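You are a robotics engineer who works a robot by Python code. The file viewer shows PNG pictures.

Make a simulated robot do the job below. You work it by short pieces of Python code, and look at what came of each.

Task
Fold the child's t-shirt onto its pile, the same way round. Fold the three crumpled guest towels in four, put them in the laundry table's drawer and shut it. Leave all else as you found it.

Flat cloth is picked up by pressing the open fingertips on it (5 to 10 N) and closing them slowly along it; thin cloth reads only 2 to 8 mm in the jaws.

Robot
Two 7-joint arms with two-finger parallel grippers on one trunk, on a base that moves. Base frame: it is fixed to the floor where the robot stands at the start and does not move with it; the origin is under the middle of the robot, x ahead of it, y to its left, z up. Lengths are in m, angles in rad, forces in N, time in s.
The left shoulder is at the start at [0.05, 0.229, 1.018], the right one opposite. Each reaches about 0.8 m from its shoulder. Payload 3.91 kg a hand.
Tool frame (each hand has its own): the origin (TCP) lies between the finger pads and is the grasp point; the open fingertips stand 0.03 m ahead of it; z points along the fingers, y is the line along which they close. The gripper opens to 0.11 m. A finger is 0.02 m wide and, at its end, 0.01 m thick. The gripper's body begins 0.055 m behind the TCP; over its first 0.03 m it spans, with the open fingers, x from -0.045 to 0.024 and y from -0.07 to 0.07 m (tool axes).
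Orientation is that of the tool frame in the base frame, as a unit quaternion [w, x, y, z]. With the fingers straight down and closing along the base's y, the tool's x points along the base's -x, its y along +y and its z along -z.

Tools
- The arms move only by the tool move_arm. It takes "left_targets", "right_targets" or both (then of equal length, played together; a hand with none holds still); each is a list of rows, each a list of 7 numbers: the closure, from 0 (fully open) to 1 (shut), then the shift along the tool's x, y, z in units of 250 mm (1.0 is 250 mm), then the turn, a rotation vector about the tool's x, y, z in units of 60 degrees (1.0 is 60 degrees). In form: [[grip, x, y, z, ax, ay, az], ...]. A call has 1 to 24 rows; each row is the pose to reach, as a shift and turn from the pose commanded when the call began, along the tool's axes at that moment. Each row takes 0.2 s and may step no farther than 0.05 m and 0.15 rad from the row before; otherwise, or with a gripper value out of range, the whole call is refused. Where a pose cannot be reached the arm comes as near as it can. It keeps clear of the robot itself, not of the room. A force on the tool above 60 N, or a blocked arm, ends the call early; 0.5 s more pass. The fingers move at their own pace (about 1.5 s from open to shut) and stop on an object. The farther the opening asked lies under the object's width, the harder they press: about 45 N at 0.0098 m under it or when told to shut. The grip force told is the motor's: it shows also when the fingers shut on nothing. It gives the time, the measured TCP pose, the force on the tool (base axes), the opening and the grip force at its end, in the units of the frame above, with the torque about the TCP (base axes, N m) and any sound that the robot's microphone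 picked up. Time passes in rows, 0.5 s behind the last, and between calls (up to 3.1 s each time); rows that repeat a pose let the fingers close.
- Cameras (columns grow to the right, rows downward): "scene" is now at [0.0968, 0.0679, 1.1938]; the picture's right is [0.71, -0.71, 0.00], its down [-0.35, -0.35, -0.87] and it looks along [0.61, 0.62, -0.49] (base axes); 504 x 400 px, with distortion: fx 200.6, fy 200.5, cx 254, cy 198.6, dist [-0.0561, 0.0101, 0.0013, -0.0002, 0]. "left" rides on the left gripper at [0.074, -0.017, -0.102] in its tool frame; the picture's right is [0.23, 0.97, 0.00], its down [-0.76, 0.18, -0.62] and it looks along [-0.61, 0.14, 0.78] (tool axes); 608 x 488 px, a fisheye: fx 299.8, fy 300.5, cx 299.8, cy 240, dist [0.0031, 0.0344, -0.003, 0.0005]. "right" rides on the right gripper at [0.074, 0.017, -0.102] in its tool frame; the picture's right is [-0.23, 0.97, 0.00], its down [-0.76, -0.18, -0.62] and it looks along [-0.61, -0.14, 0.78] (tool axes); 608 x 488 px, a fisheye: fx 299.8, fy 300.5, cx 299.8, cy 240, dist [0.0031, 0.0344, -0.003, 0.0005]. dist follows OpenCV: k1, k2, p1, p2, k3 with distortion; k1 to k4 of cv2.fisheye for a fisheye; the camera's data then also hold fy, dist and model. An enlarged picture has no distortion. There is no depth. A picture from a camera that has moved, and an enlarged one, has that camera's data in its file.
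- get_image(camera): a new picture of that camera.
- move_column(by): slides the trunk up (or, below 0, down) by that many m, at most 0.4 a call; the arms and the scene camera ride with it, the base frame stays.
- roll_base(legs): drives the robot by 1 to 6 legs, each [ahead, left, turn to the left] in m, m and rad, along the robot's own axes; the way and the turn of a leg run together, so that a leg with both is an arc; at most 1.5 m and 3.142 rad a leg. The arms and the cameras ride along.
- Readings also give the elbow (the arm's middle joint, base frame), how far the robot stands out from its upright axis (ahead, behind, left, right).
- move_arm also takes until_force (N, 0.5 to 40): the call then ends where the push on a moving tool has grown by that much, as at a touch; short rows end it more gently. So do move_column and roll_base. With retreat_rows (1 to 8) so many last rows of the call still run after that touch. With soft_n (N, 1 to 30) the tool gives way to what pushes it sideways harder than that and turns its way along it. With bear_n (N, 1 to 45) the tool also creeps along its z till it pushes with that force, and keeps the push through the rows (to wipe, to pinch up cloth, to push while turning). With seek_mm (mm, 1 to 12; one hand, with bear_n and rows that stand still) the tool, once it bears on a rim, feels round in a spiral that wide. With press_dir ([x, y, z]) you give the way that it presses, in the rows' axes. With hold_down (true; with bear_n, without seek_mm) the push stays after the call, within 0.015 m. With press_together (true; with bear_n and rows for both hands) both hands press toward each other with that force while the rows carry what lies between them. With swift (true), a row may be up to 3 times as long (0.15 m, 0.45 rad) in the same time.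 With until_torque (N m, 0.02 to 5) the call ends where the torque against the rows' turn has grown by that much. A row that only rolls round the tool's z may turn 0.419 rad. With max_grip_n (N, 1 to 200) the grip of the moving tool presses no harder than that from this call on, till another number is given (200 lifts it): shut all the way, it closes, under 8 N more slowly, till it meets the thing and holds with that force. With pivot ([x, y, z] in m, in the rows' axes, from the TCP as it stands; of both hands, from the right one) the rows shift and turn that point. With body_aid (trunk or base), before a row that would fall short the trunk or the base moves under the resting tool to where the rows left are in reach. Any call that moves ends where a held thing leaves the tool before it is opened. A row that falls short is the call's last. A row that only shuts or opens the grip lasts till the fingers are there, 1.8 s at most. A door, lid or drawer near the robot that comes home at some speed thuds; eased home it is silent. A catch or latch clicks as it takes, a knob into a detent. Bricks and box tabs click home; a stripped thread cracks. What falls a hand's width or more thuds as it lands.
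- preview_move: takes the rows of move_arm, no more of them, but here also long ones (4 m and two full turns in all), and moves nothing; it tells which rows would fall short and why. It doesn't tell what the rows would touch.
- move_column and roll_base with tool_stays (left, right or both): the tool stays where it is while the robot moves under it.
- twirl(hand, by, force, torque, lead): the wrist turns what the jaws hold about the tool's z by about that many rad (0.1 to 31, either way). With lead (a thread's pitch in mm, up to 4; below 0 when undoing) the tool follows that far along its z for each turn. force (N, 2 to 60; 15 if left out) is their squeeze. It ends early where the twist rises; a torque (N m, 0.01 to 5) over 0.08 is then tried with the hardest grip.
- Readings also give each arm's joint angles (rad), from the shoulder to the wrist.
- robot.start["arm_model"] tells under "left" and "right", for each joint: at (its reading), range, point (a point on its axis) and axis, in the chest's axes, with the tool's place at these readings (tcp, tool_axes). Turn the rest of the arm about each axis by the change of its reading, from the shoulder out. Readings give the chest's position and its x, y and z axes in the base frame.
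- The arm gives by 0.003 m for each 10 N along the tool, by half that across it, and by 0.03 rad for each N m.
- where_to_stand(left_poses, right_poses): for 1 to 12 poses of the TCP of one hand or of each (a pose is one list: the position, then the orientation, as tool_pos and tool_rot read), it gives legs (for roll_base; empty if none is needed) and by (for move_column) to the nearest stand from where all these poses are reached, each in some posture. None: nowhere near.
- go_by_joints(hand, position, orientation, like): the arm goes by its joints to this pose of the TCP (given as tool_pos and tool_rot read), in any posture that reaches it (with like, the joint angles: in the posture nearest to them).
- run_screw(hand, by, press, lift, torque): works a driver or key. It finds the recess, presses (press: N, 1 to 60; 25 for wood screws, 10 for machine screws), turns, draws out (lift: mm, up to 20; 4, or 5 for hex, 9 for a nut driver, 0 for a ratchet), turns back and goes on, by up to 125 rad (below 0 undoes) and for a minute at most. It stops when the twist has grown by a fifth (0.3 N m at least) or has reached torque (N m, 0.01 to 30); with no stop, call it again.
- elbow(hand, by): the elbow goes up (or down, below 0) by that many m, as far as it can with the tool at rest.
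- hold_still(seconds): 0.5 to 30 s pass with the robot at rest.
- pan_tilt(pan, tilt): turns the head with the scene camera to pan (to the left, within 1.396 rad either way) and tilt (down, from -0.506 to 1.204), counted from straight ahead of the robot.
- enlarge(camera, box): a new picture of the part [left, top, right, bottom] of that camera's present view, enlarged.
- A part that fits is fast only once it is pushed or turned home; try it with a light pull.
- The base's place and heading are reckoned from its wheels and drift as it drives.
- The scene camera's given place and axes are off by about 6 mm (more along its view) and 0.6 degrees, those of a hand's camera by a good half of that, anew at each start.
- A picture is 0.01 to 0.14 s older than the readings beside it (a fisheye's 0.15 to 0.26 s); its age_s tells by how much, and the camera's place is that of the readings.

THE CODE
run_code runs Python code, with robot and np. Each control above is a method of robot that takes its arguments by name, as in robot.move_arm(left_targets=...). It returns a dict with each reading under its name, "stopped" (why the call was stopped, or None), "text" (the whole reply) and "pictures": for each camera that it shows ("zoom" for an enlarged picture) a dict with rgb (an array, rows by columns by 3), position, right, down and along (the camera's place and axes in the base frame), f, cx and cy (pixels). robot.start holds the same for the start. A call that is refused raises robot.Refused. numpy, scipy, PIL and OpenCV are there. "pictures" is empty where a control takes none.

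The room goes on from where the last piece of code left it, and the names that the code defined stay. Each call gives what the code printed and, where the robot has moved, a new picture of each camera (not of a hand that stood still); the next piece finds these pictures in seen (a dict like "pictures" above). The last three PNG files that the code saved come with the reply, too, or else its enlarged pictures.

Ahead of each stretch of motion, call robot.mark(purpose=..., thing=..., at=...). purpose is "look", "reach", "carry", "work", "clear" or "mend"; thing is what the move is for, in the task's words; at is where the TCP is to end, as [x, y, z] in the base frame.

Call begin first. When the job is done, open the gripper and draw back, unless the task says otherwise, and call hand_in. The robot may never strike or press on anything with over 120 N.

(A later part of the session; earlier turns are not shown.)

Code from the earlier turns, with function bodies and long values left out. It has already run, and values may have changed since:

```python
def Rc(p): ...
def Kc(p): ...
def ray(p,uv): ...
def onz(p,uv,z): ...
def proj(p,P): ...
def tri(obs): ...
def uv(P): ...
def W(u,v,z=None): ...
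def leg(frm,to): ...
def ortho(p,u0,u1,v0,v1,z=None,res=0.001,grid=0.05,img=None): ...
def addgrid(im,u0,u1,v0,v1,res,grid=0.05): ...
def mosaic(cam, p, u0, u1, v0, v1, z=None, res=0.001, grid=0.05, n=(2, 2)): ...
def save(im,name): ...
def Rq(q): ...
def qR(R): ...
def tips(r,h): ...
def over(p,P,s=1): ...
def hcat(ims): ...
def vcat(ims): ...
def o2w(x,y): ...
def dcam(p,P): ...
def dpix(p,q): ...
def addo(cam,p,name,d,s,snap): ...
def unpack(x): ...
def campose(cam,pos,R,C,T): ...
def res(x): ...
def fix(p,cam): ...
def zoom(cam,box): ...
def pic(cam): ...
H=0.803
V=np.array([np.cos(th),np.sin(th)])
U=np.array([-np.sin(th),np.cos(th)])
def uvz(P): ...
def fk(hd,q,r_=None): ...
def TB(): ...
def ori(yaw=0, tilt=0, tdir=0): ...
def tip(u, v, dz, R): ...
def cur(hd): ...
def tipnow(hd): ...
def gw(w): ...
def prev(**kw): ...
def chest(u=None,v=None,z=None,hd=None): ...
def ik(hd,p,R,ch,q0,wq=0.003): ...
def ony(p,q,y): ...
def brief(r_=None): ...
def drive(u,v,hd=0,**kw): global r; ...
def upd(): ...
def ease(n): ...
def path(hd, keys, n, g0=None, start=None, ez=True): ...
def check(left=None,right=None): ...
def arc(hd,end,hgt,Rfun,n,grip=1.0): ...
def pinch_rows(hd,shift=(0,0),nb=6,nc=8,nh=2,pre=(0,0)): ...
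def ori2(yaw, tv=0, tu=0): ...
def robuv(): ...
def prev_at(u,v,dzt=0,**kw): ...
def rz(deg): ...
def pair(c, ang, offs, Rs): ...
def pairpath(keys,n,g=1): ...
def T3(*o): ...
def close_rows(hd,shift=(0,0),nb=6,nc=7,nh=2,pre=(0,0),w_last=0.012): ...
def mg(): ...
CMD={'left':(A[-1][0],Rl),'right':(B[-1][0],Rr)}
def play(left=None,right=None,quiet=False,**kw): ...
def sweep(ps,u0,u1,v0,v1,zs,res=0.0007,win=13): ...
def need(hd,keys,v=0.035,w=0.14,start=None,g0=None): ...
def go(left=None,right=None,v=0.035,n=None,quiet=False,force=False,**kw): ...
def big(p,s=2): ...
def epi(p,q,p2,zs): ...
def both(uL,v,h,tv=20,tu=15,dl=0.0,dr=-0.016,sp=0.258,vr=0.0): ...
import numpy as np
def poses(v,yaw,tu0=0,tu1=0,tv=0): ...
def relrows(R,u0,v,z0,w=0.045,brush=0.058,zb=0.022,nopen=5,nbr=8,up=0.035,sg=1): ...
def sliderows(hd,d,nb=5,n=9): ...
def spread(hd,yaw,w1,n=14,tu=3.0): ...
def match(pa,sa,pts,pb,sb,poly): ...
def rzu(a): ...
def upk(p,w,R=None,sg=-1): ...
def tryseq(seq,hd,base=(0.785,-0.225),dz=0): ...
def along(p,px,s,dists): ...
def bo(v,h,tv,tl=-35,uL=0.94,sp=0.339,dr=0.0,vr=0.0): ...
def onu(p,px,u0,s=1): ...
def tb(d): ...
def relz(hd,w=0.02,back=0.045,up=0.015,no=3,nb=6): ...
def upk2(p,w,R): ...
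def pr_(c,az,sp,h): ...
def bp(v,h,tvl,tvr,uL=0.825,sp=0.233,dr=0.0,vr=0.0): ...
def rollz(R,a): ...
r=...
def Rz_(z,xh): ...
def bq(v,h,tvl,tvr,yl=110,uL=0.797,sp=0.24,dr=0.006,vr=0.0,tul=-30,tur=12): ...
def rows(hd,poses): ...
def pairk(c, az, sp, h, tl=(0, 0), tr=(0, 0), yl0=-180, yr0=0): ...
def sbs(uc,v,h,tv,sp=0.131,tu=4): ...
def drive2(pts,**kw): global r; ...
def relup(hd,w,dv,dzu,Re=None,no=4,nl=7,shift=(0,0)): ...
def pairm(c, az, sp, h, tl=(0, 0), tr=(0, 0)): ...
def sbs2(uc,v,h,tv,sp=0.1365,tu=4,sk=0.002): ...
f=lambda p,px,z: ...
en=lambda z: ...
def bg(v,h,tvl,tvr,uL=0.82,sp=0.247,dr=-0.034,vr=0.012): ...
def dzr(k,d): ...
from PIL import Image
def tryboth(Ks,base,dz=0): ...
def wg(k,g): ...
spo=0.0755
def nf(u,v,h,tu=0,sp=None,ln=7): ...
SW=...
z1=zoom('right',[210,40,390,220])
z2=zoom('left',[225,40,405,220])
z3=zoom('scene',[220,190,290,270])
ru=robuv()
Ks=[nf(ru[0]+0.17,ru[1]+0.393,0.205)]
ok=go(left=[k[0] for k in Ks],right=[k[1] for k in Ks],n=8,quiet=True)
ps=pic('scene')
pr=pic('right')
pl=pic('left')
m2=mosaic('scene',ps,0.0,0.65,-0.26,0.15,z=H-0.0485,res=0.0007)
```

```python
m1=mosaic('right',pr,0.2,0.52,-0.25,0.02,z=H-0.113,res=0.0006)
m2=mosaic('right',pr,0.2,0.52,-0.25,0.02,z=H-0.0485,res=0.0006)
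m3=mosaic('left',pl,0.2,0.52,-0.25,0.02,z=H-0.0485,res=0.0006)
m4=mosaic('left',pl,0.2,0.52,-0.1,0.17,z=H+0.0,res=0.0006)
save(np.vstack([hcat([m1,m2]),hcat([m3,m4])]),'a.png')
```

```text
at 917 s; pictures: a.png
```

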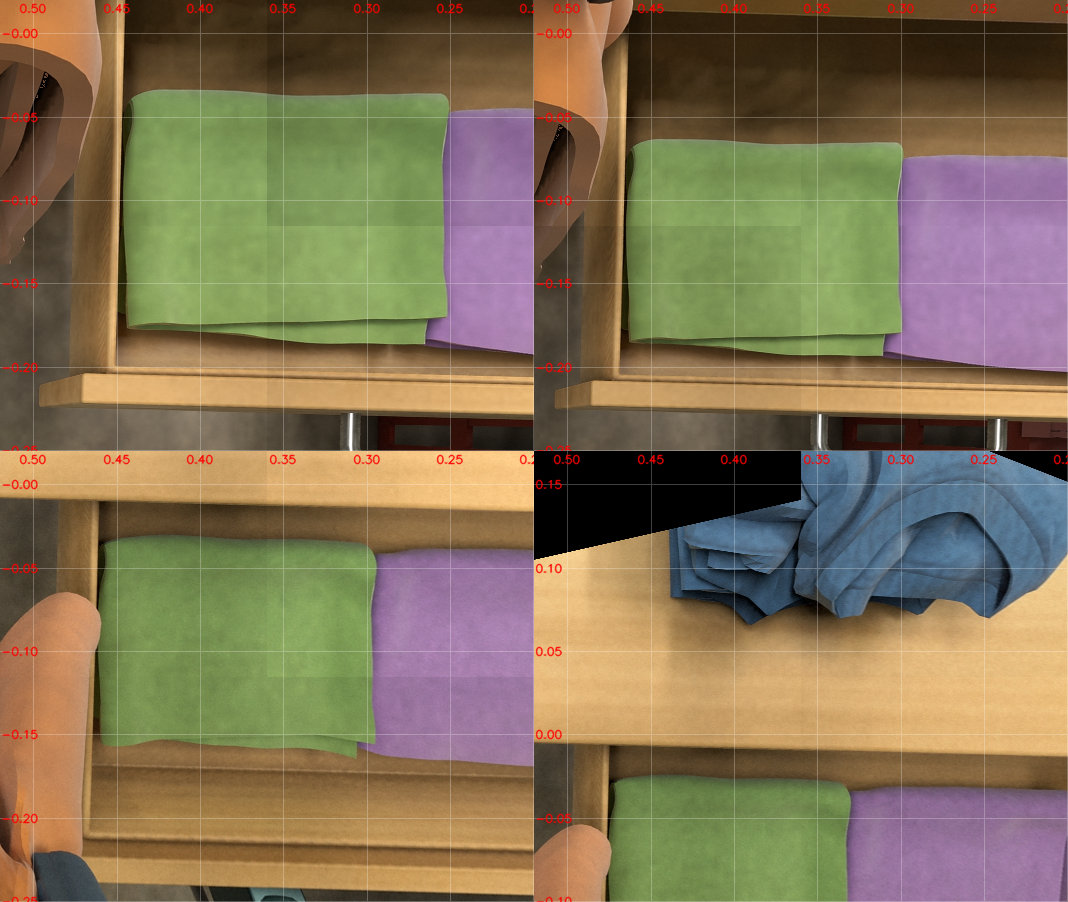

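```python
def nf2(u,v,h,tu,d): return pairk((u,v),0,spo,h,(-7+d,tu),(7+d,tu),yl0=-179.9)
vc=-0.109
SW=[nf2(0.556,vc,0.145,2,0),nf2(0.545,vc,0.088,6,0),nf2(0.467,vc,0.066,12,2),nf2(0.392,vc,0.02,12,4),nf2(0.324,vc,-0.025,8,5),nf2(0.289,vc,-0.055,3,5),nf2(0.272,vc,-0.077,0,5)]
A=path('left',[k[0] for k in SW],24);B=path('right',[k[1] for k in SW],24)
if check(A,B):
    robot.mark(purpose='carry',thing='orange guest towel',at=A[-1][0].tolist())
    play(A,B)
```

```text
every row is in reach
t=925.8 stopped=None
 left tip(u,v,dz)=[0.2728, -0.0712, -0.0771] F=[-0.7, -0.2, -0.3] w=0.0080 gf=43.1 q=[1.13, -0.22, -1.83, 0.88, 1.35, -1.2, -1.94]
 right tip(u,v,dz)=[0.2724, -0.1468, -0.0766] F=[0.1, 0.2, 0.1] w=0.0080 gf=38.7 q=[1.13, 0.56, -1.98, 1.93, 0.71, -1.16, 1.68]
  > left joints allow a turn about the tool's z of: [1.047, -5.061]
  > right joints allow a turn about the tool's z of: [2.443, -2.967]
  > stops so far: 1
at 926 s; pictures: scene, right, left
```

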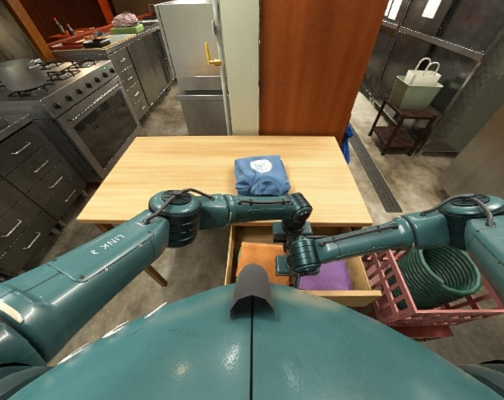

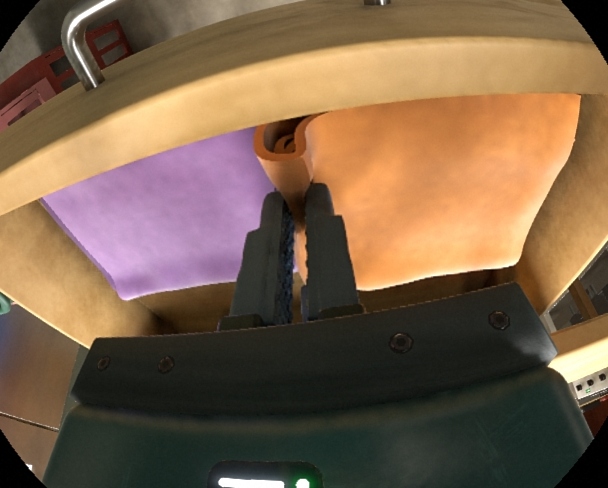

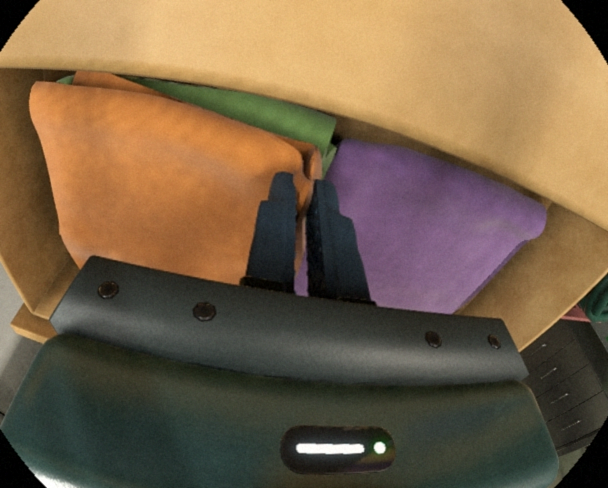

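```python
pl=pic('left');pr=pic('right');ps=pic('scene')
z1=zoom('left',[15,50,195,190]);z2=zoom('scene',[225,230,285,285])
save(hcat([z1['rgb'],z2['rgb']]),'a.png')
m1=mosaic('left',pl,0.2,0.5,-0.22,0.0,z=H-0.098,res=0.0005)
m2=mosaic('right',pr,0.2,0.5,-0.22,0.0,z=H-0.095,res=0.0005)
save(hcat([m1,m2]),'b.png')
```

```text
at 926 s; pictures: a.png, b.png
```

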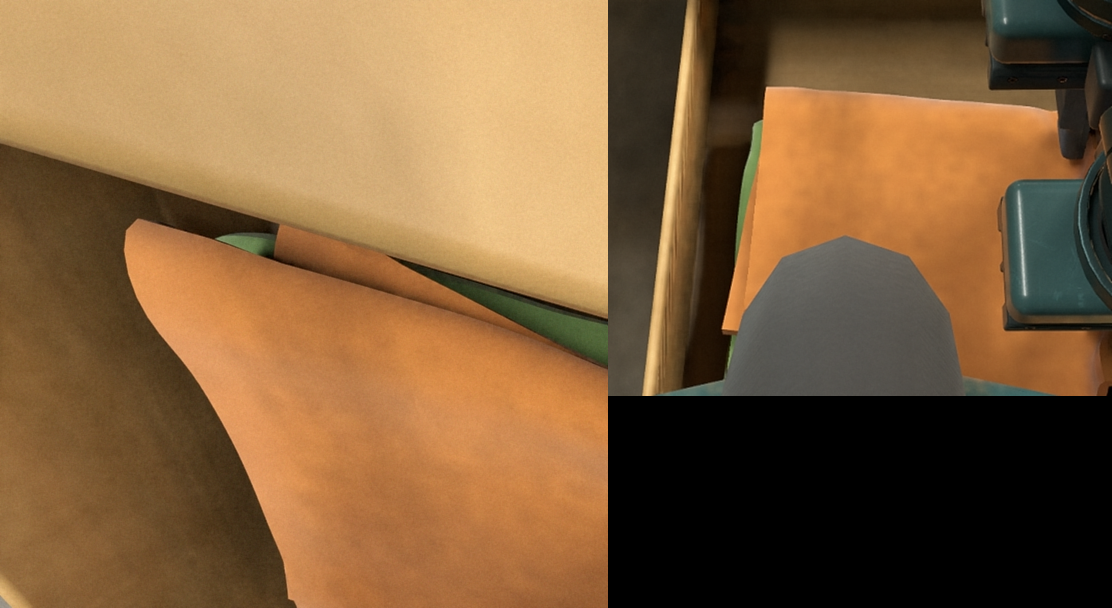

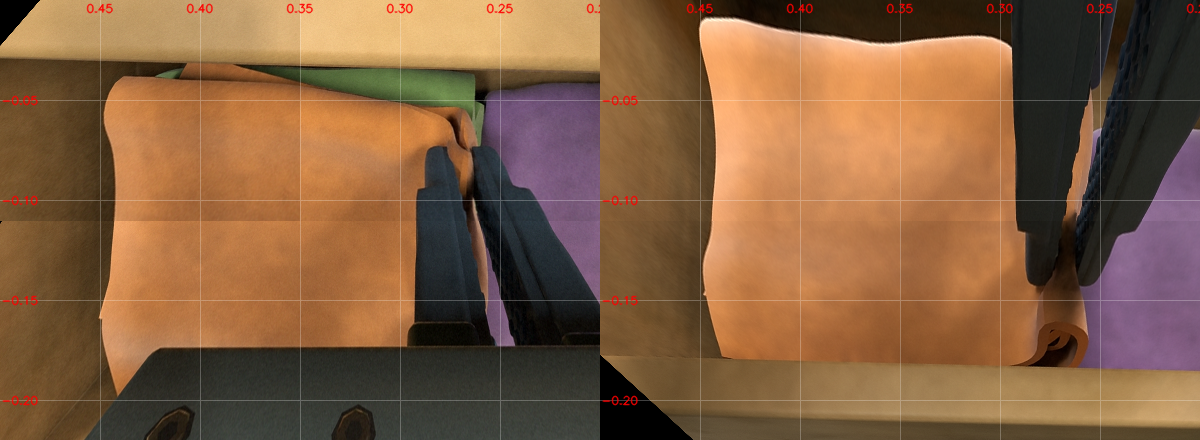

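```python
A=relup('left',0.04,(0.01,-0.005),0.15,shift=(-0.003,0));B=relup('right',0.04,(-0.01,-0.025),0.15,shift=(-0.003,0))
if check(A,B):
    robot.mark(purpose='clear',thing='orange guest towel',at=A[-1][0].tolist())
    play(A,B)
```

```text
every row is in reach
t=938.9 stopped=None
 left tip(u,v,dz)=[0.2797, -0.0758, 0.0727] F=[0.0, -0.4, -0.3] w=0.0403 gf=0.1 q=[1.4, -0.08, -1.68, 1.28, 1.47, -1.44, -1.76]
 right tip(u,v,dz)=[0.2594, -0.1714, 0.073] F=[-0.3, -0.3, -0.3] w=0.0403 gf=0.0 q=[1.42, 0.71, -1.85, 2.34, 1.01, -1.41, 1.72]
  > left joints allow a turn about the tool's z of: [1.222, -5.061]
  > right joints allow a turn about the tool's z of: [1.745, -5.061]
  > stops so far: 1
at 939 s; pictures: scene, right, left
```

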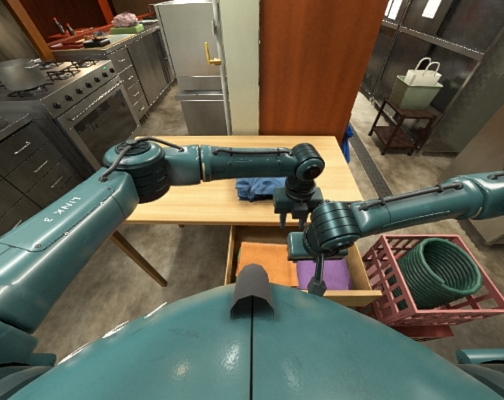

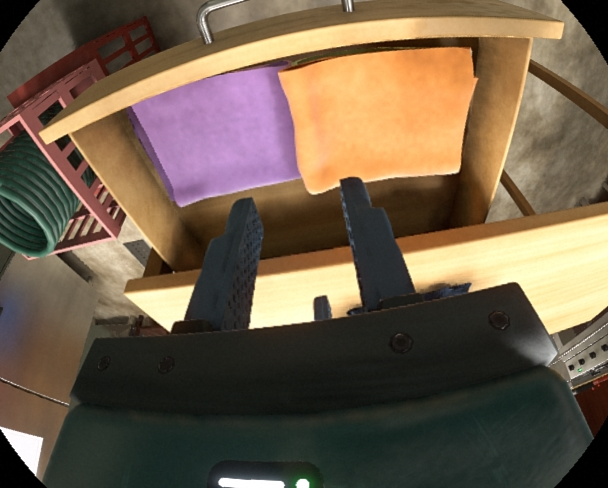

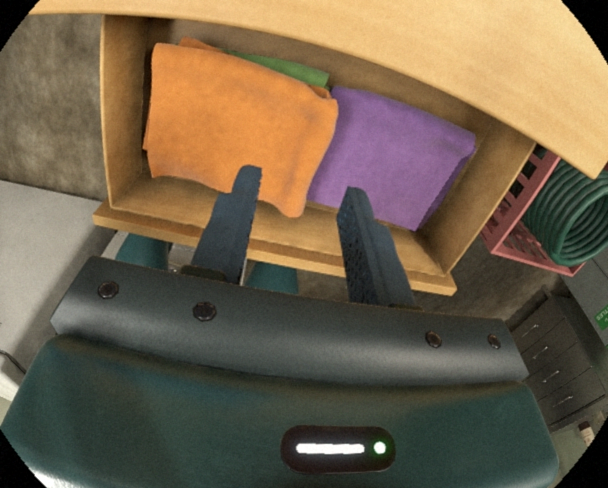

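```python
pl=pic('left');pr=pic('right');ps=pic('scene')
z1=zoom('left',[130,25,360,230]);z2=zoom('right',[260,30,490,210])
save(hcat([z1['rgb'],z2['rgb']]),'a.png')
m1=mosaic('left',pl,0.2,0.5,-0.23,0.0,z=H-0.095,res=0.0005)
m2=mosaic('right',pr,0.2,0.5,-0.23,0.0,z=H-0.095,res=0.0005)
save(hcat([m1,m2]),'b.png')
z3=zoom('scene',[225,225,325,300]);save(z3['rgb'],'c.png')
```

```text
at 939 s; pictures: a.png, b.png, c.png
```

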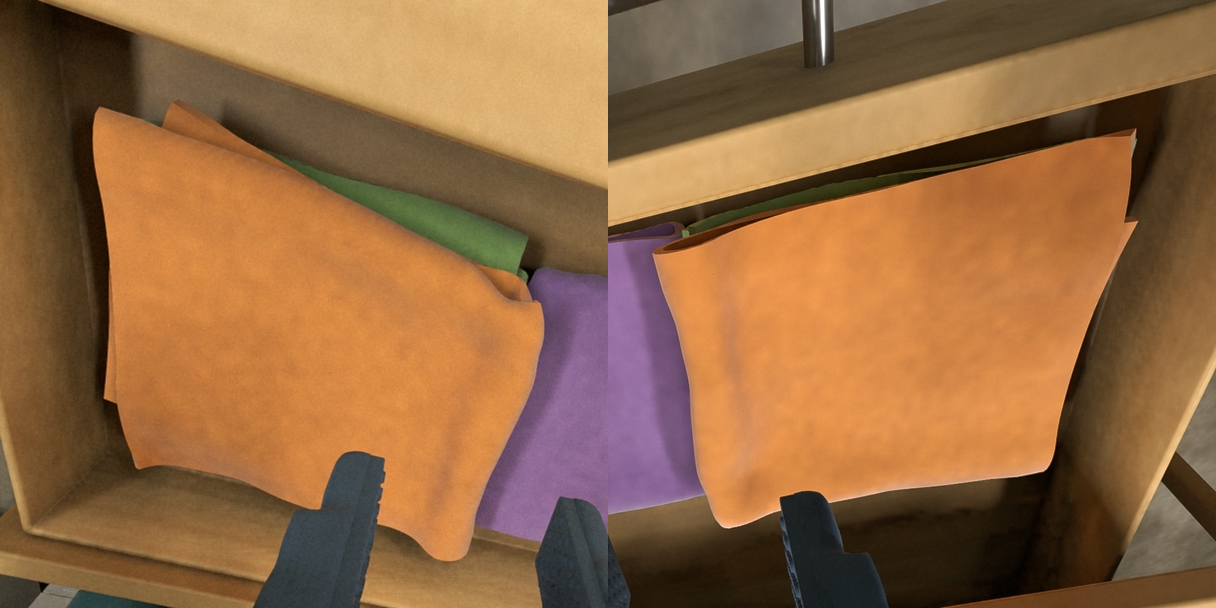

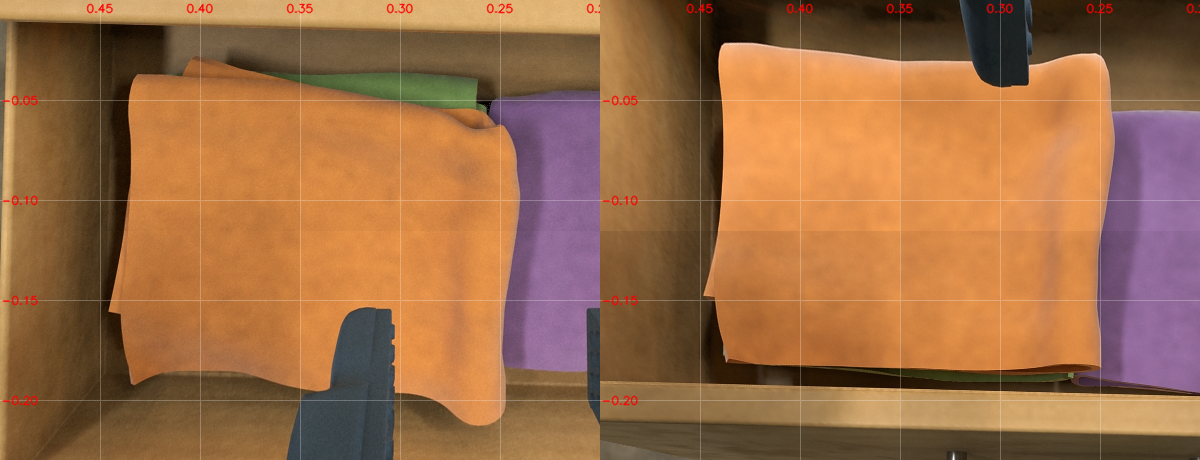

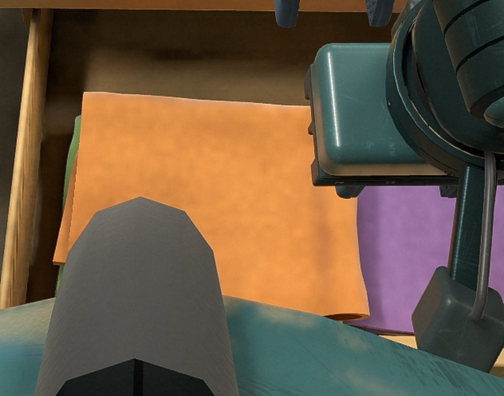

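```python
for a_,b_ in [((450,558),(60,255)),((535,303),(118,525)),((100,108),(440,467)),((137,467),(526,133)),((105,400),(528,221))]:
    T3((z1,a_,1),(z2,b_,1))
for zz in(-0.095,-0.105,-0.11): print(np.round(uv(onz(z1,np.array([[178.,100]]),H+zz)),3))
```

```text
[ 0.2591 -0.1903 -0.0675] [0.0011 0.0011]
[ 0.2549 -0.0567 -0.064 ] [0.0005 0.0005]
[ 0.4287 -0.0363 -0.0819] [0.0031 0.0031]
[ 0.4289 -0.1836 -0.0826] [0.0008 0.0008]
[ 0.4415 -0.1517 -0.0858] [0.0006 0.0006]
[[ 0.402 -0.028]]
[[ 0.406 -0.029]]
[[ 0.408 -0.029]]
at 939 s; pictures: none, as the robot has not moved
```

```python
za=zoom('left',[290,65,360,135]);zb=zoom('right',[255,40,335,110]);zc=zoom('scene',[278,265,312,295])
save(hcat([za['rgb'],zb['rgb']]),'a.png');save(zc['rgb'],'b.png')
```

```text
at 939 s; pictures: a.png, b.png
```

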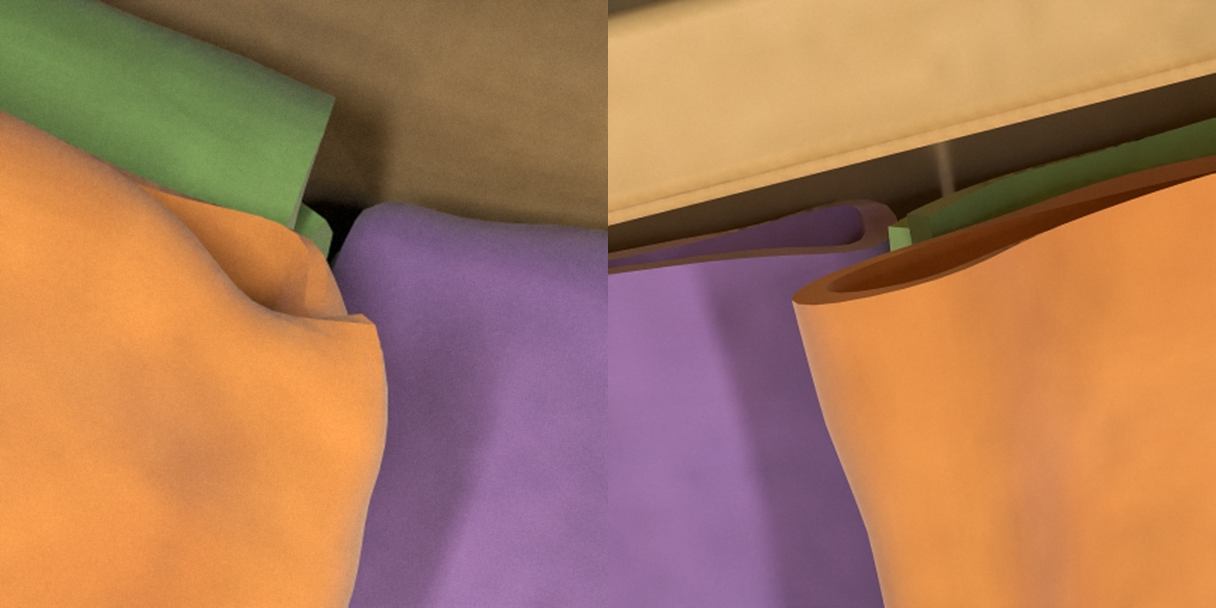

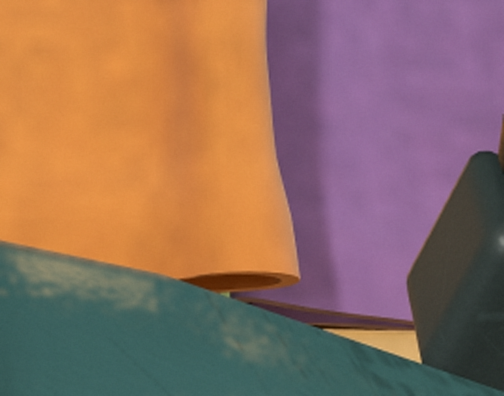

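```python
RL=ori2(-179.9,-2,0);RR=ori2(0,12,0)
KL=[((0.259,-0.08,-0.03),RL,0.97),((0.257,-0.08,-0.091),RL,0.97)]
KR=[((0.259,-0.163,-0.03),RR,0.97),((0.258,-0.162,-0.091),RR,0.97)]
A=path('left',KL,12);B=path('right',KR,12)
if check(A,B):
    robot.mark(purpose='work',thing='orange guest towel',at=A[-1][0].tolist())
    play(A,B)
```

```text
every row is in reach
t=942.3 stopped=None
 left tip(u,v,dz)=[0.2568, -0.0802, -0.0908] F=[-0.1, -0.5, 0.4] w=0.0038 gf=0.0 q=[1.07, -0.28, -1.81, 0.78, 1.31, -1.19, -1.97]
 right tip(u,v,dz)=[0.2576, -0.1618, -0.0908] F=[0.2, 0.1, 0.3] w=0.0038 gf=0.2 q=[1.11, 0.59, -2.02, 1.95, 0.66, -1.14, 1.7]
  > left joints allow a turn about the tool's z of: [1.047, -5.061]
  > right joints allow a turn about the tool's z of: [2.443, -3.142]
  > stops so far: 1
at 942 s; pictures: scene, right, left
```

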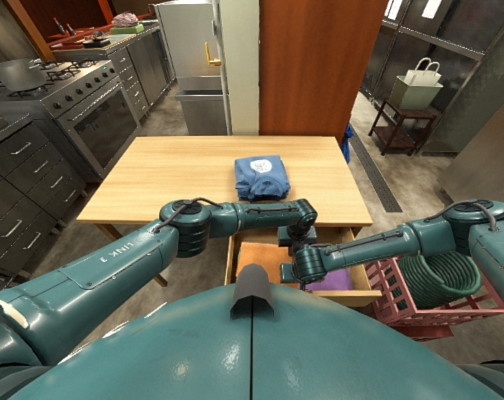

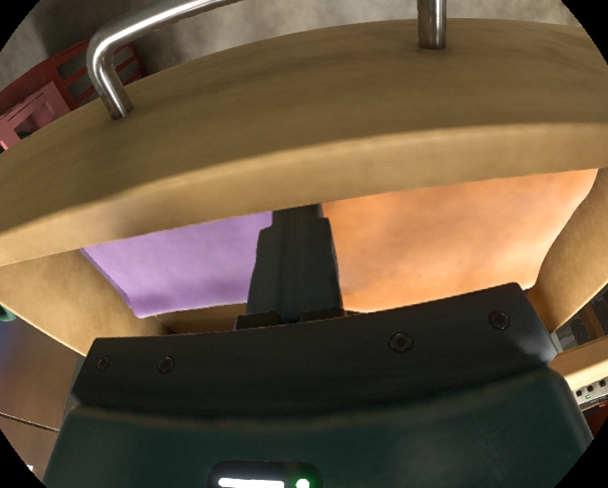

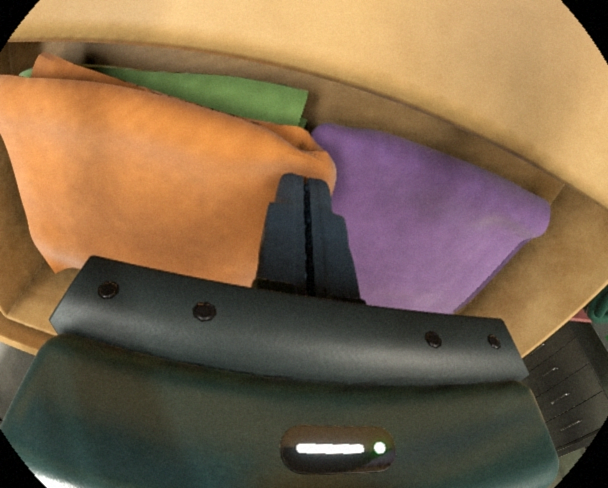

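```python
ru=robuv()
for uu,tvs in[(0.17,(12,25,40,50,62,75)),(0.17,(12,30,50,60,70,75))]:
    seq=[((0.24,-0.19,0.03),ori2(0,tvs[0],0)),((0.19,-0.265,0.0),ori2(0,tvs[1],0)),((uu,-0.25,-0.10),ori2(0,tvs[2],0)),((uu,-0.16,-0.10),ori2(0,tvs[3],0)),((uu,-0.06,-0.10),ori2(0,tvs[4],0)),((uu,0.045,-0.10),ori2(0,tvs[5],0))]
    print(tvs,tryseq(seq,'right',base=tuple(ru)))
KL=[((0.258,-0.08,-0.04),RL,0.97),((0.30,-0.08,0.06),ori2(-172,-2,0),0.9)]
KR=[((0.258,-0.164,-0.04),RR,0.97),((0.245,-0.185,0.045),RR,0.97)]
A=path('left',KL,8);B=path('right',KR,8)
if check(A,B):
    robot.mark(purpose='clear',thing='orange guest towel',at=A[-1][0].tolist())
    play(A,B)
pl=pic('left');pr=pic('right')
z1=zoom('left',[130,25,400,250]);z2=zoom('right',[250,20,520,230])
save(hcat([z1['rgb'],z2['rgb']]),'a.png')
```

```text
(12, 25, 40, 50, 62, 75) right hand would fall short: row 2, 3, 4, 5, 6 (row 2: joint 4 at its end (1 is at the shoulder); short by 0.034 m and 0.07 rad; another posture of the arm reaches the last pose; with body_aid the robot looks for a place from which the rows are in reach)
(12, 30, 50, 60, 70, 75) right hand would fall short: row 2, 3, 4, 5, 6 (row 2: joint 4 at its end (1 is at the shoulder); short by 0.041 m and 0.122 rad; another posture of the arm reaches the last pose; with body_aid the robot looks for a place from which the rows are in reach)
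every row is in reach
t=946.0 stopped=None
 left tip(u,v,dz)=[0.2995, -0.0797, 0.0605] F=[-0.2, -0.2, -0.3] w=0.0109 gf=0.0 q=[1.38, -0.01, -1.7, 1.36, 1.45, -1.41, -1.61]
 right tip(u,v,dz)=[0.2445, -0.1844, 0.0446] F=[-0.3, -0.5, 0.3] w=0.0032 gf=0.0 q=[1.36, 0.76, -1.92, 2.35, 0.9, -1.37, 1.73]
  > left joints allow a turn about the tool's z of: [1.396, -4.712]
  > right joints allow a turn about the tool's z of: [2.094, -5.061]
  > stops so far: 1
at 946 s; pictures: scene, right, left, a.png
```

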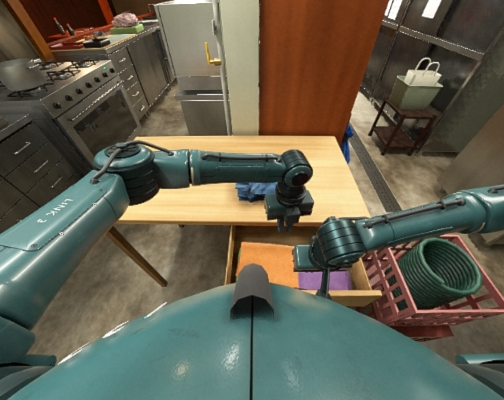

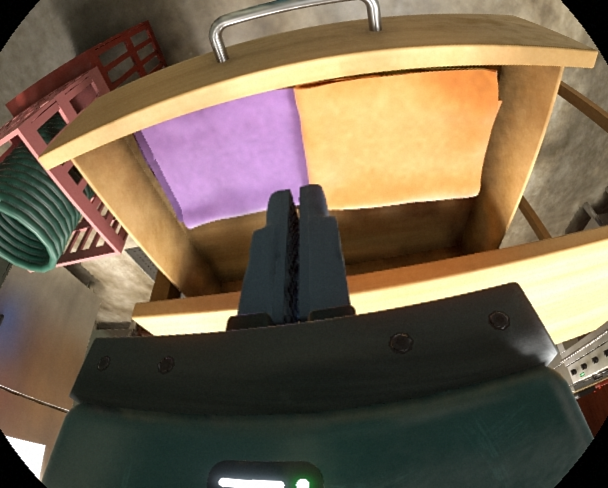

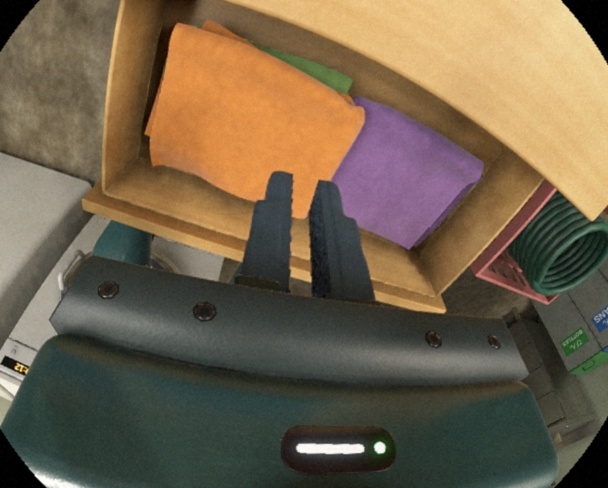

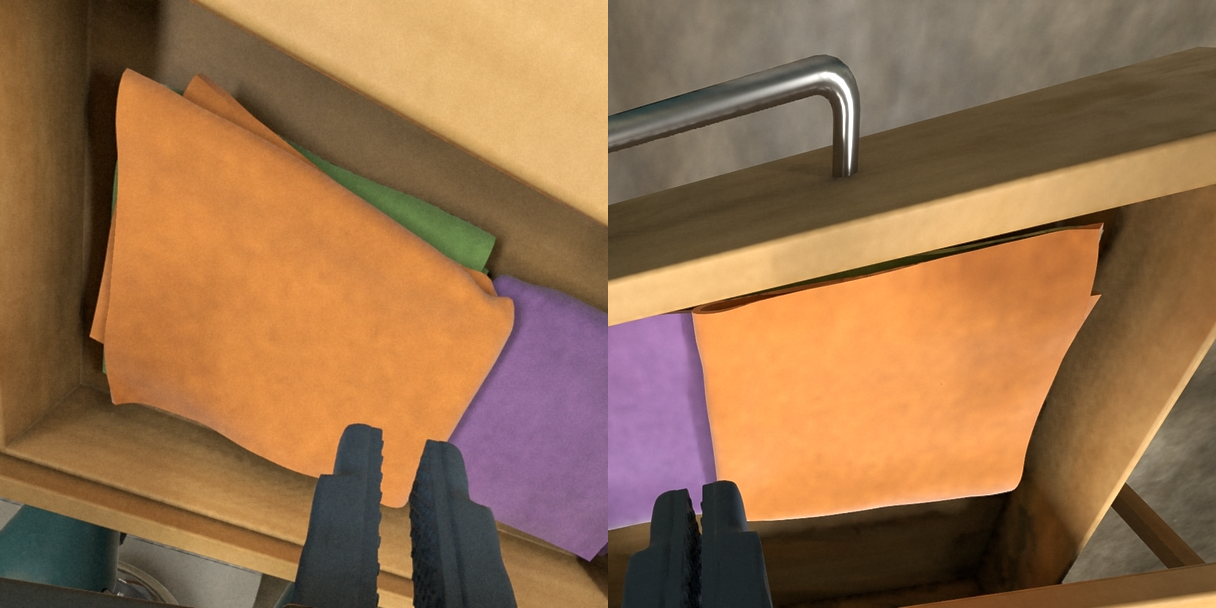

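```python
def onv(p,px,v):
    o=uvz(p['position'])[0];d=tb(ray(p,np.array([px],float))[0]);t=(v-o[1])/d[1];x=o+d*t;x[2]-=H;return np.round(x,4)
for px in[(46,167),(596,66),(300,74)]:
    x=uvz(onz(pr,np.array([px],float),H-0.034))[0];print('panel top rear',px,np.round(x[:2],4))
for px in[(40,157),(593,52),(300,60)]:
    x=uvz(onz(pr,np.array([px],float),H-0.034))[0];print('panel top front',px,np.round(x[:2],4))
for px in[(222,61),(375,29),(300,34),(515,16)]: print(px,onv(pr,px,-0.229))
print(r['chest position'],r['right_elbow'])
def tr_(seq,hd): 
    t=tryseq(seq,hd,base=tuple(ru));return t[:150]
for uu in(0.17,0.37):
  for yaw,tu in[(0,0),(0,20),(0,35),(30,20),(90,20)]:
    for tvs in[(5,0,10,40,60,75),(5,10,25,45,62,75)]:
        seq=[(((0.24+uu)/2,-0.22,0.03),ori2(yaw/3,tvs[0],tu/3)),((uu,-0.265,-0.01),ori2(yaw*0.8,tvs[1],tu*0.8)),((uu,-0.25,-0.08),ori2(yaw,tvs[2],tu)),((uu,-0.16,-0.08),ori2(yaw,tvs[3],tu)),((uu,-0.06,-0.08),ori2(yaw,tvs[4],tu)),((uu,0.045,-0.08),ori2(yaw,tvs[5],tu))]
        print(uu,yaw,tu,tvs,tr_(seq,'right'))
```

```text
panel top rear (46, 167) [ 0.0316 -0.2224]
panel top rear (596, 66) [ 0.4937 -0.2089]
panel top rear (300, 74) [ 0.2568 -0.22  ]
panel top front (40, 157) [ 0.0339 -0.2331]
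panel top front (593, 52) [ 0.4853 -0.2204]
panel top front (300, 60) [ 0.2588 -0.229 ]
(222, 61) [ 0.1985 -0.229  -0.0914]
(375, 29) [ 0.3178 -0.229  -0.0823]
(300, 34) [ 0.2627 -0.229  -0.1133]
(515, 16) [ 0.4582 -0.229  -0.1064]
[0.0845, 0.5293, 1.1948] [0.5159, 0.2541, 1.139]
0.17 0 0 (5, 0, 10, 40, 60, 75) every row is in reach
0.17 0 0 (5, 10, 25, 45, 62, 75) every row is in reach
0.17 0 20 (5, 0, 10, 40, 60, 75) every row is in reach
0.17 0 20 (5, 10, 25, 45, 62, 75) every row is in reach
0.17 0 35 (5, 0, 10, 40, 60, 75) every row is in reach
0.17 0 35 (5, 10, 25, 45, 62, 75) every row is in reach
0.17 30 20 (5, 0, 10, 40, 60, 75) every row is in reach
0.17 30 20 (5, 10, 25, 45, 62, 75) every row is in reach
0.17 90 20 (5, 0, 10, 40, 60, 75) every row is in reach
0.17 90 20 (5, 10, 25, 45, 62, 75) every row is in reach
0.37 0 0 (5, 0, 10, 40, 60, 75) every row is in reach
0.37 0 0 (5, 10, 25, 45, 62, 75) right hand would fall short: row 3, 4 (row 3: the arm would meet the robot's body; short by 0.073 m and 0.262 rad; another posture of the arm reaches 
0.37 0 20 (5, 0, 10, 40, 60, 75) every row is in reach
0.37 0 20 (5, 10, 25, 45, 62, 75) right hand would fall short: row 3, 4 (row 3: the arm would meet the robot's body; short by 0.073 m and 0.279 rad; another posture of the arm reaches 
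0.37 0 35 (5, 0, 10, 40, 60, 75) every row is in reach
0.37 0 35 (5, 10, 25, 45, 62, 75) right hand would fall short: row 3, 4 (row 3: the arm would meet the robot's body; short by 0.074 m and 0.279 rad; another posture of the arm reaches 
0.37 30 20 (5, 0, 10, 40, 60, 75) every row is in reach
0.37 30 20 (5, 10, 25, 45, 62, 75) right hand would fall short: row 3, 4, 5, 6 (row 3: the arm would meet the robot's body; short by 0.07 m and 0.262 rad; another posture of the arm rea
0.37 90 20 (5, 0, 10, 40, 60, 75) every row is in reach
0.37 90 20 (5, 10, 25, 45, 62, 75) every row is in reach
at 946 s; pictures: scene
```

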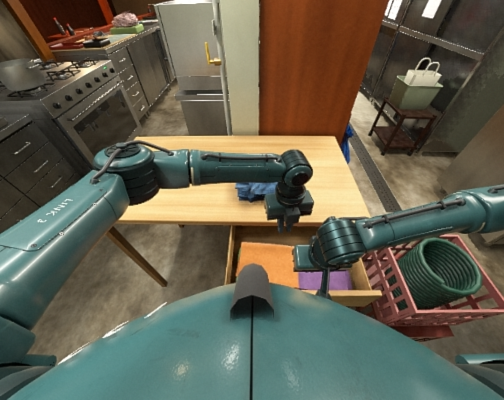

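```python
KR=[((0.195,-0.238,0.03),ori2(0,6,0),1.0),((0.155,-0.262,-0.02),ori2(0,8,0),1.0),((0.15,-0.247,-0.087),ori2(0,18,0),1.0)]
KL=[((0.42,-0.09,0.10),ori2(-140,0,0),0.7),((0.60,-0.11,0.12),ori2(-90,5,0),0.3)]
n=max(need('left',KL),need('right',KR));print(n)
A=path('left',KL,n);B=path('right',KR,n)
if check(A,B):
    robot.mark(purpose='reach',thing="laundry table's drawer",at=B[-1][0].tolist())
    play(A,B)
```

```text
13
every row is in reach
t=949.1 stopped=None
 left tip(u,v,dz)=[0.5993, -0.1099, 0.1211] F=[0.0, -0.2, -0.1] w=0.0766 gf=0.1 q=[1.44, 1.01, -1.61, 2.16, 1.35, -1.46, -0.41]
 right tip(u,v,dz)=[0.1502, -0.2472, -0.0868] F=[-0.4, -0.4, -0.2] w=0.0000 gf=34.8 q=[0.98, 1.02, -2.17, 2.24, 0.15, -1.11, 1.8]
  > left joints allow a turn about the tool's z of: [2.618, -3.491]
  > right joints allow a turn about the tool's z of: [2.967, -5.061]
  > stops so far: 1
at 949 s; pictures: scene, right, left
```

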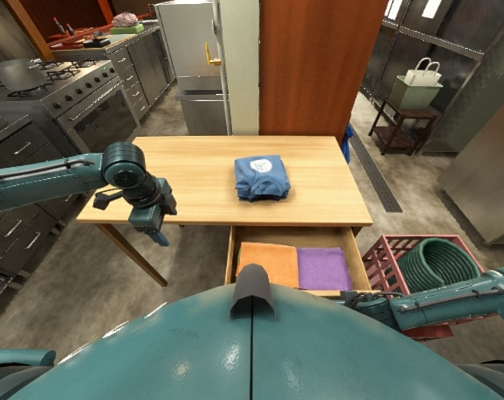

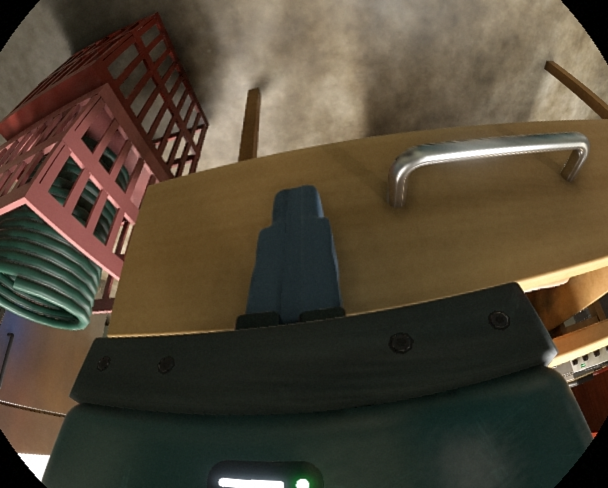

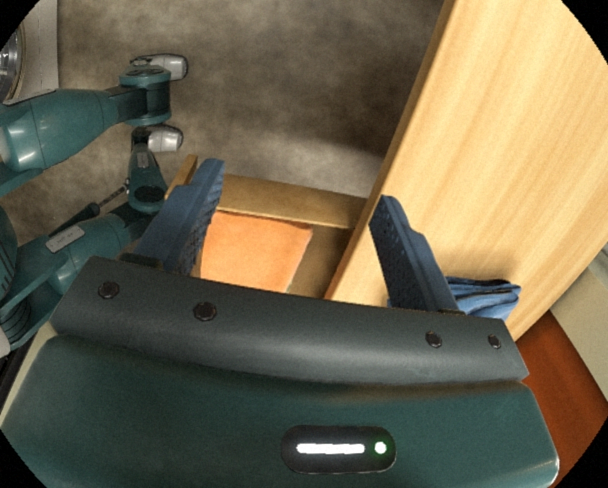

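```python
pr2=pic('right')
za=zoom('scene',[225,220,365,300]);zb=zoom('scene',[222,145,302,210]);zc=zoom('left',[190,190,330,300])
save(hcat([za['rgb'],zb['rgb']]),'a.png');save(zc['rgb'],'b.png')
T3((pr,(222,61),1),(pr2,(396,205),1));T3((pr,(375,29),1),(pr2,(568,179),1))
```

```text
[ 0.199  -0.2294 -0.0899] [0.0001 0.0001]
[ 0.3197 -0.2269 -0.0906] [0.0002 0.0002]
at 949 s; pictures: a.png, b.png
```

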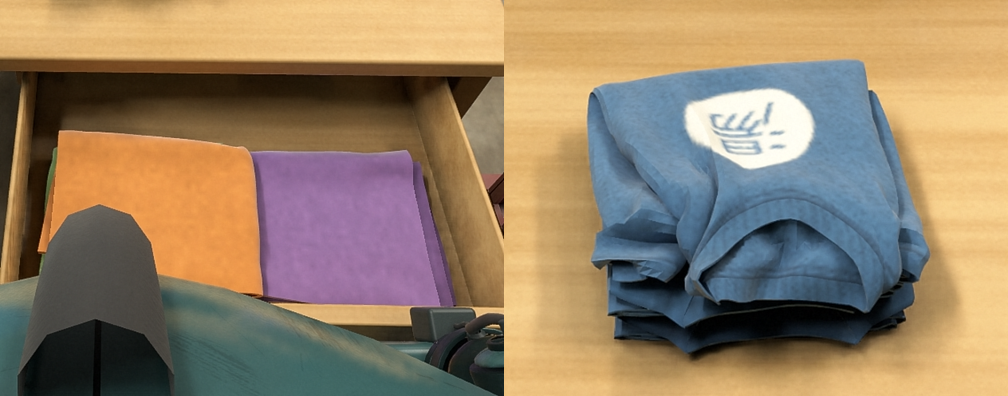

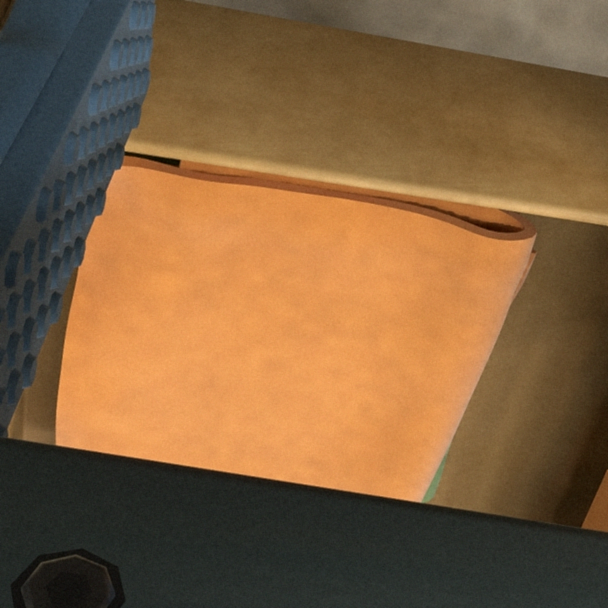

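```python
def pk(s,tv):
    return ((0.15-0.02*s,-0.2305+s-0.009*np.cos(np.radians(tv)),-0.085-0.01*np.sin(np.radians(tv))),ori2(0,tv,0),1.0)
KR=[pk(0.0,20),pk(0.07,40),pk(0.16,62),pk(0.245,78)]
B=path('right',KR,20)
if check(None,B):
    robot.mark(purpose='work',thing="laundry table's drawer",at=tip(*pk(0.265,78)[0],ori2(0,78,0)).tolist())
    play(None,B)
```

```text
every row is in reach
t=953.5 stopped=None
 left tip(u,v,dz)=[0.5995, -0.1105, 0.1215] F=[-0.1, -0.2, -0.2] w=0.0766 gf=0.1 q=[1.44, 1.01, -1.61, 2.16, 1.35, -1.46, -0.41]
 right tip(u,v,dz)=[0.144, 0.006, -0.0952] F=[-12.5, -8.2, 1.0] w=0.0000 gf=35.4 q=[0.76, 0.63, -2.01, 1.34, -0.87, -1.22, 2.47]
  > right joints allow a turn about the tool's z of: [0.524, -5.585]
  > stops so far: 1
at 954 s; pictures: scene, right
```

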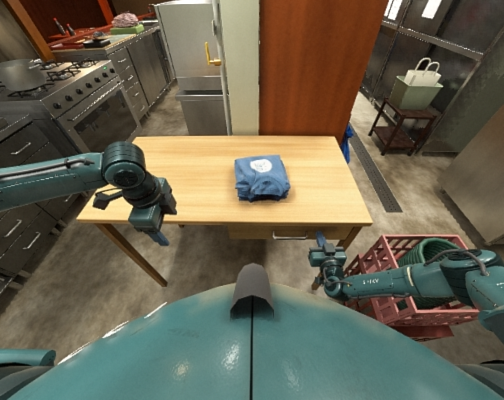

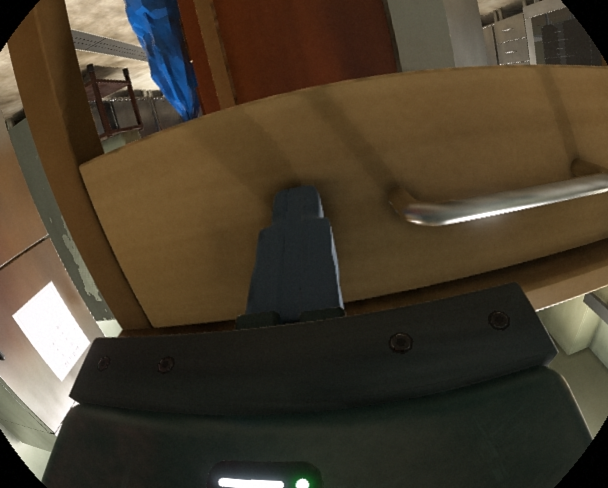

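```python
print(np.round(tb(np.array(r['right_wrist_force'])),1))
za=zoom('scene',[205,205,385,265]);zb=zoom('right',[40,130,220,350]);zc=zoom('right',[440,200,607,330])
save(za['rgb'],'a.png');save(hcat([zb['rgb'],zc['rgb']]),'b.png')
zd=zoom('left',[230,150,440,320]);save(zd['rgb'],'c.png')
```

```text
[ -2.4 -14.8   1. ]
at 954 s; pictures: a.png, b.png, c.png
```

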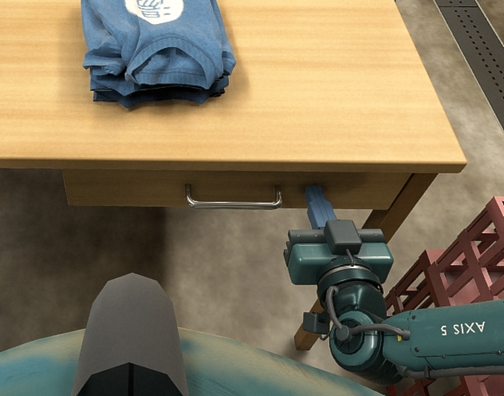

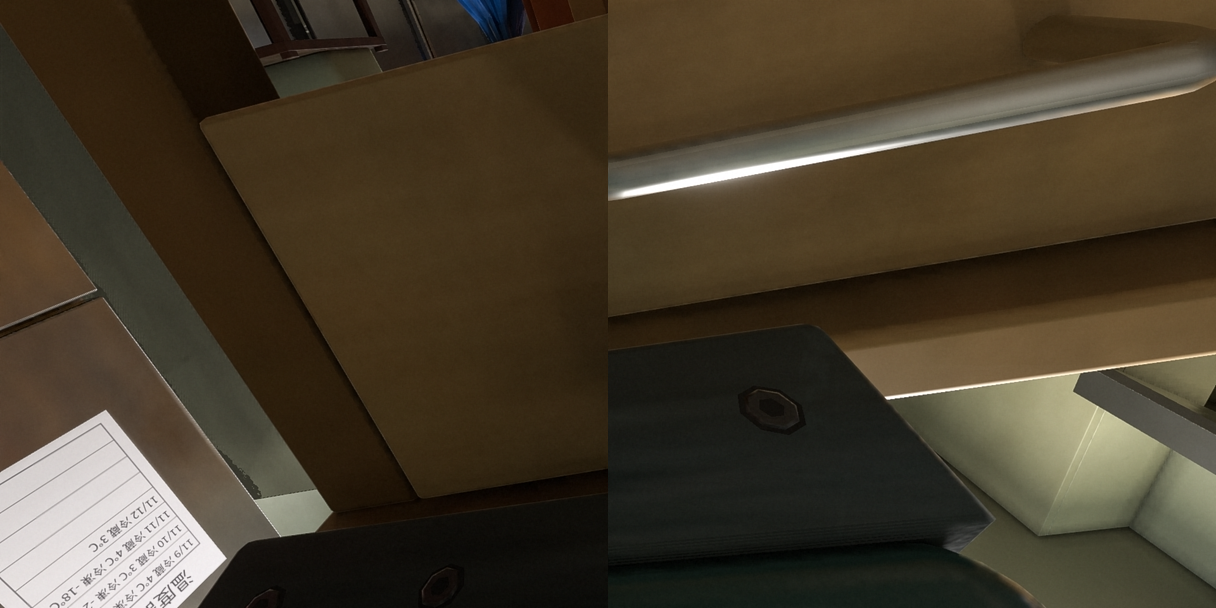

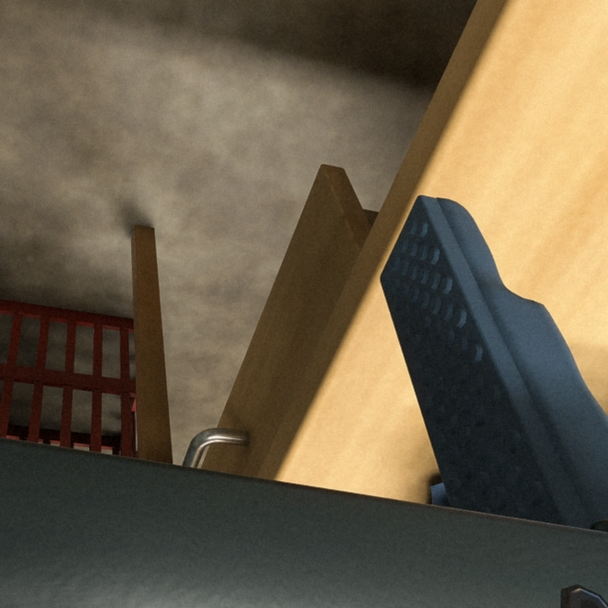

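```python
p0,R0=CMD.get('right') or cur('right')
d=np.r_[V-0.02*U,0]
B=[(p0+d*0.004*(i+1),R0,1.0) for i in range(8)]
robot.mark(purpose='work',thing="laundry table's drawer",at=B[-1][0].tolist())
play(None,B,until_force=10)
print(np.round(tb(np.array(r['right_wrist_force'])),1))
```

```text
t=955.8 stopped=stopped in row 8 (right hand): the force on the tool changed by as much as was asked; the commanded pose now lies on the row's line, as far along as the tool got
 left tip(u,v,dz)=[0.5998, -0.1098, 0.1212] F=[-0.2, -0.7, 0.0] w=0.0766 gf=0.0 q=[1.44, 1.01, -1.61, 2.16, 1.35, -1.46, -0.41]
 right tip(u,v,dz)=[0.1437, 0.0294, -0.0955] F=[-4.5, -2.7, -1.5] w=0.0000 gf=34.9 q=[0.77, 0.6, -1.97, 1.27, -0.87, -1.16, 2.48]
  > right joints allow a turn about the tool's z of: [0.524, -5.76]
  > heard: thud
  > stops so far: 1
  > stopped in row 8 (right hand): the force on the tool changed by as much as was asked; the commanded pose now lies on the row's line, as far along as the tool got
[-0.6 -5.2 -1.5]
at 956 s; pictures: scene, right
```

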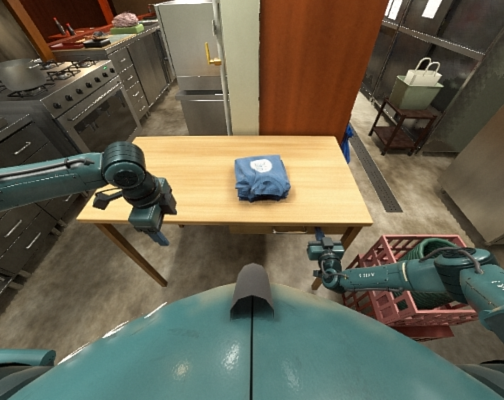

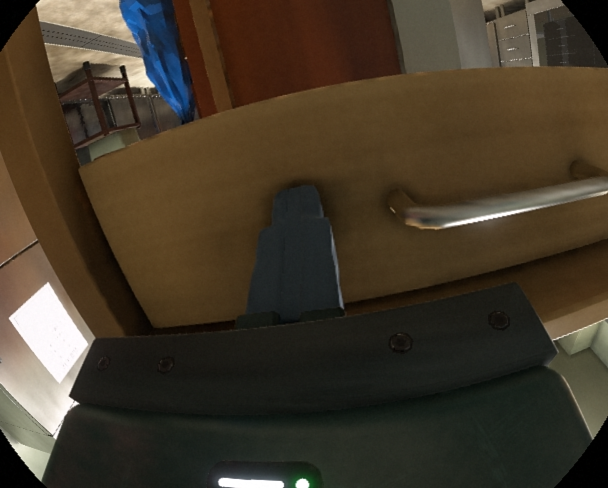

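```python
KR=[((0.145,-0.04,-0.09),ori2(0,72,0),0.95),((0.145,-0.11,-0.03),ori2(0,50,0),0.6),((0.14,-0.13,0.08),ori2(0,22,0),0.3)]
n=need('right',KR);B=path('right',KR,n)
if check(None,B):
    robot.mark(purpose='clear',thing="laundry table's drawer",at=B[-1][0].tolist())
    play(None,B)
ps=pic('scene');pr3=pic('right')
za=zoom('scene',[205,205,385,265]);save(za['rgb'],'a.png')
Image.fromarray(ps['rgb']).resize((1008,800),Image.LANCZOS).save('b.png')
```

```text
every row is in reach
t=958.3 stopped=None
 left tip(u,v,dz)=[0.5995, -0.1096, 0.1211] F=[-0.1, -0.2, -0.1] w=0.0766 gf=0.1 q=[1.44, 1.01, -1.61, 2.16, 1.35, -1.46, -0.41]
 right tip(u,v,dz)=[0.1401, -0.1286, 0.0813] F=[-0.6, -0.3, -0.4] w=0.0766 gf=0.1 q=[1.45, 1.19, -1.9, 2.39, 0.82, -1.21, 1.38]
  > right joints allow a turn about the tool's z of: [1.745, -4.538]
  > stops so far: 1
at 958 s; pictures: scene, right, a.png, b.png
```

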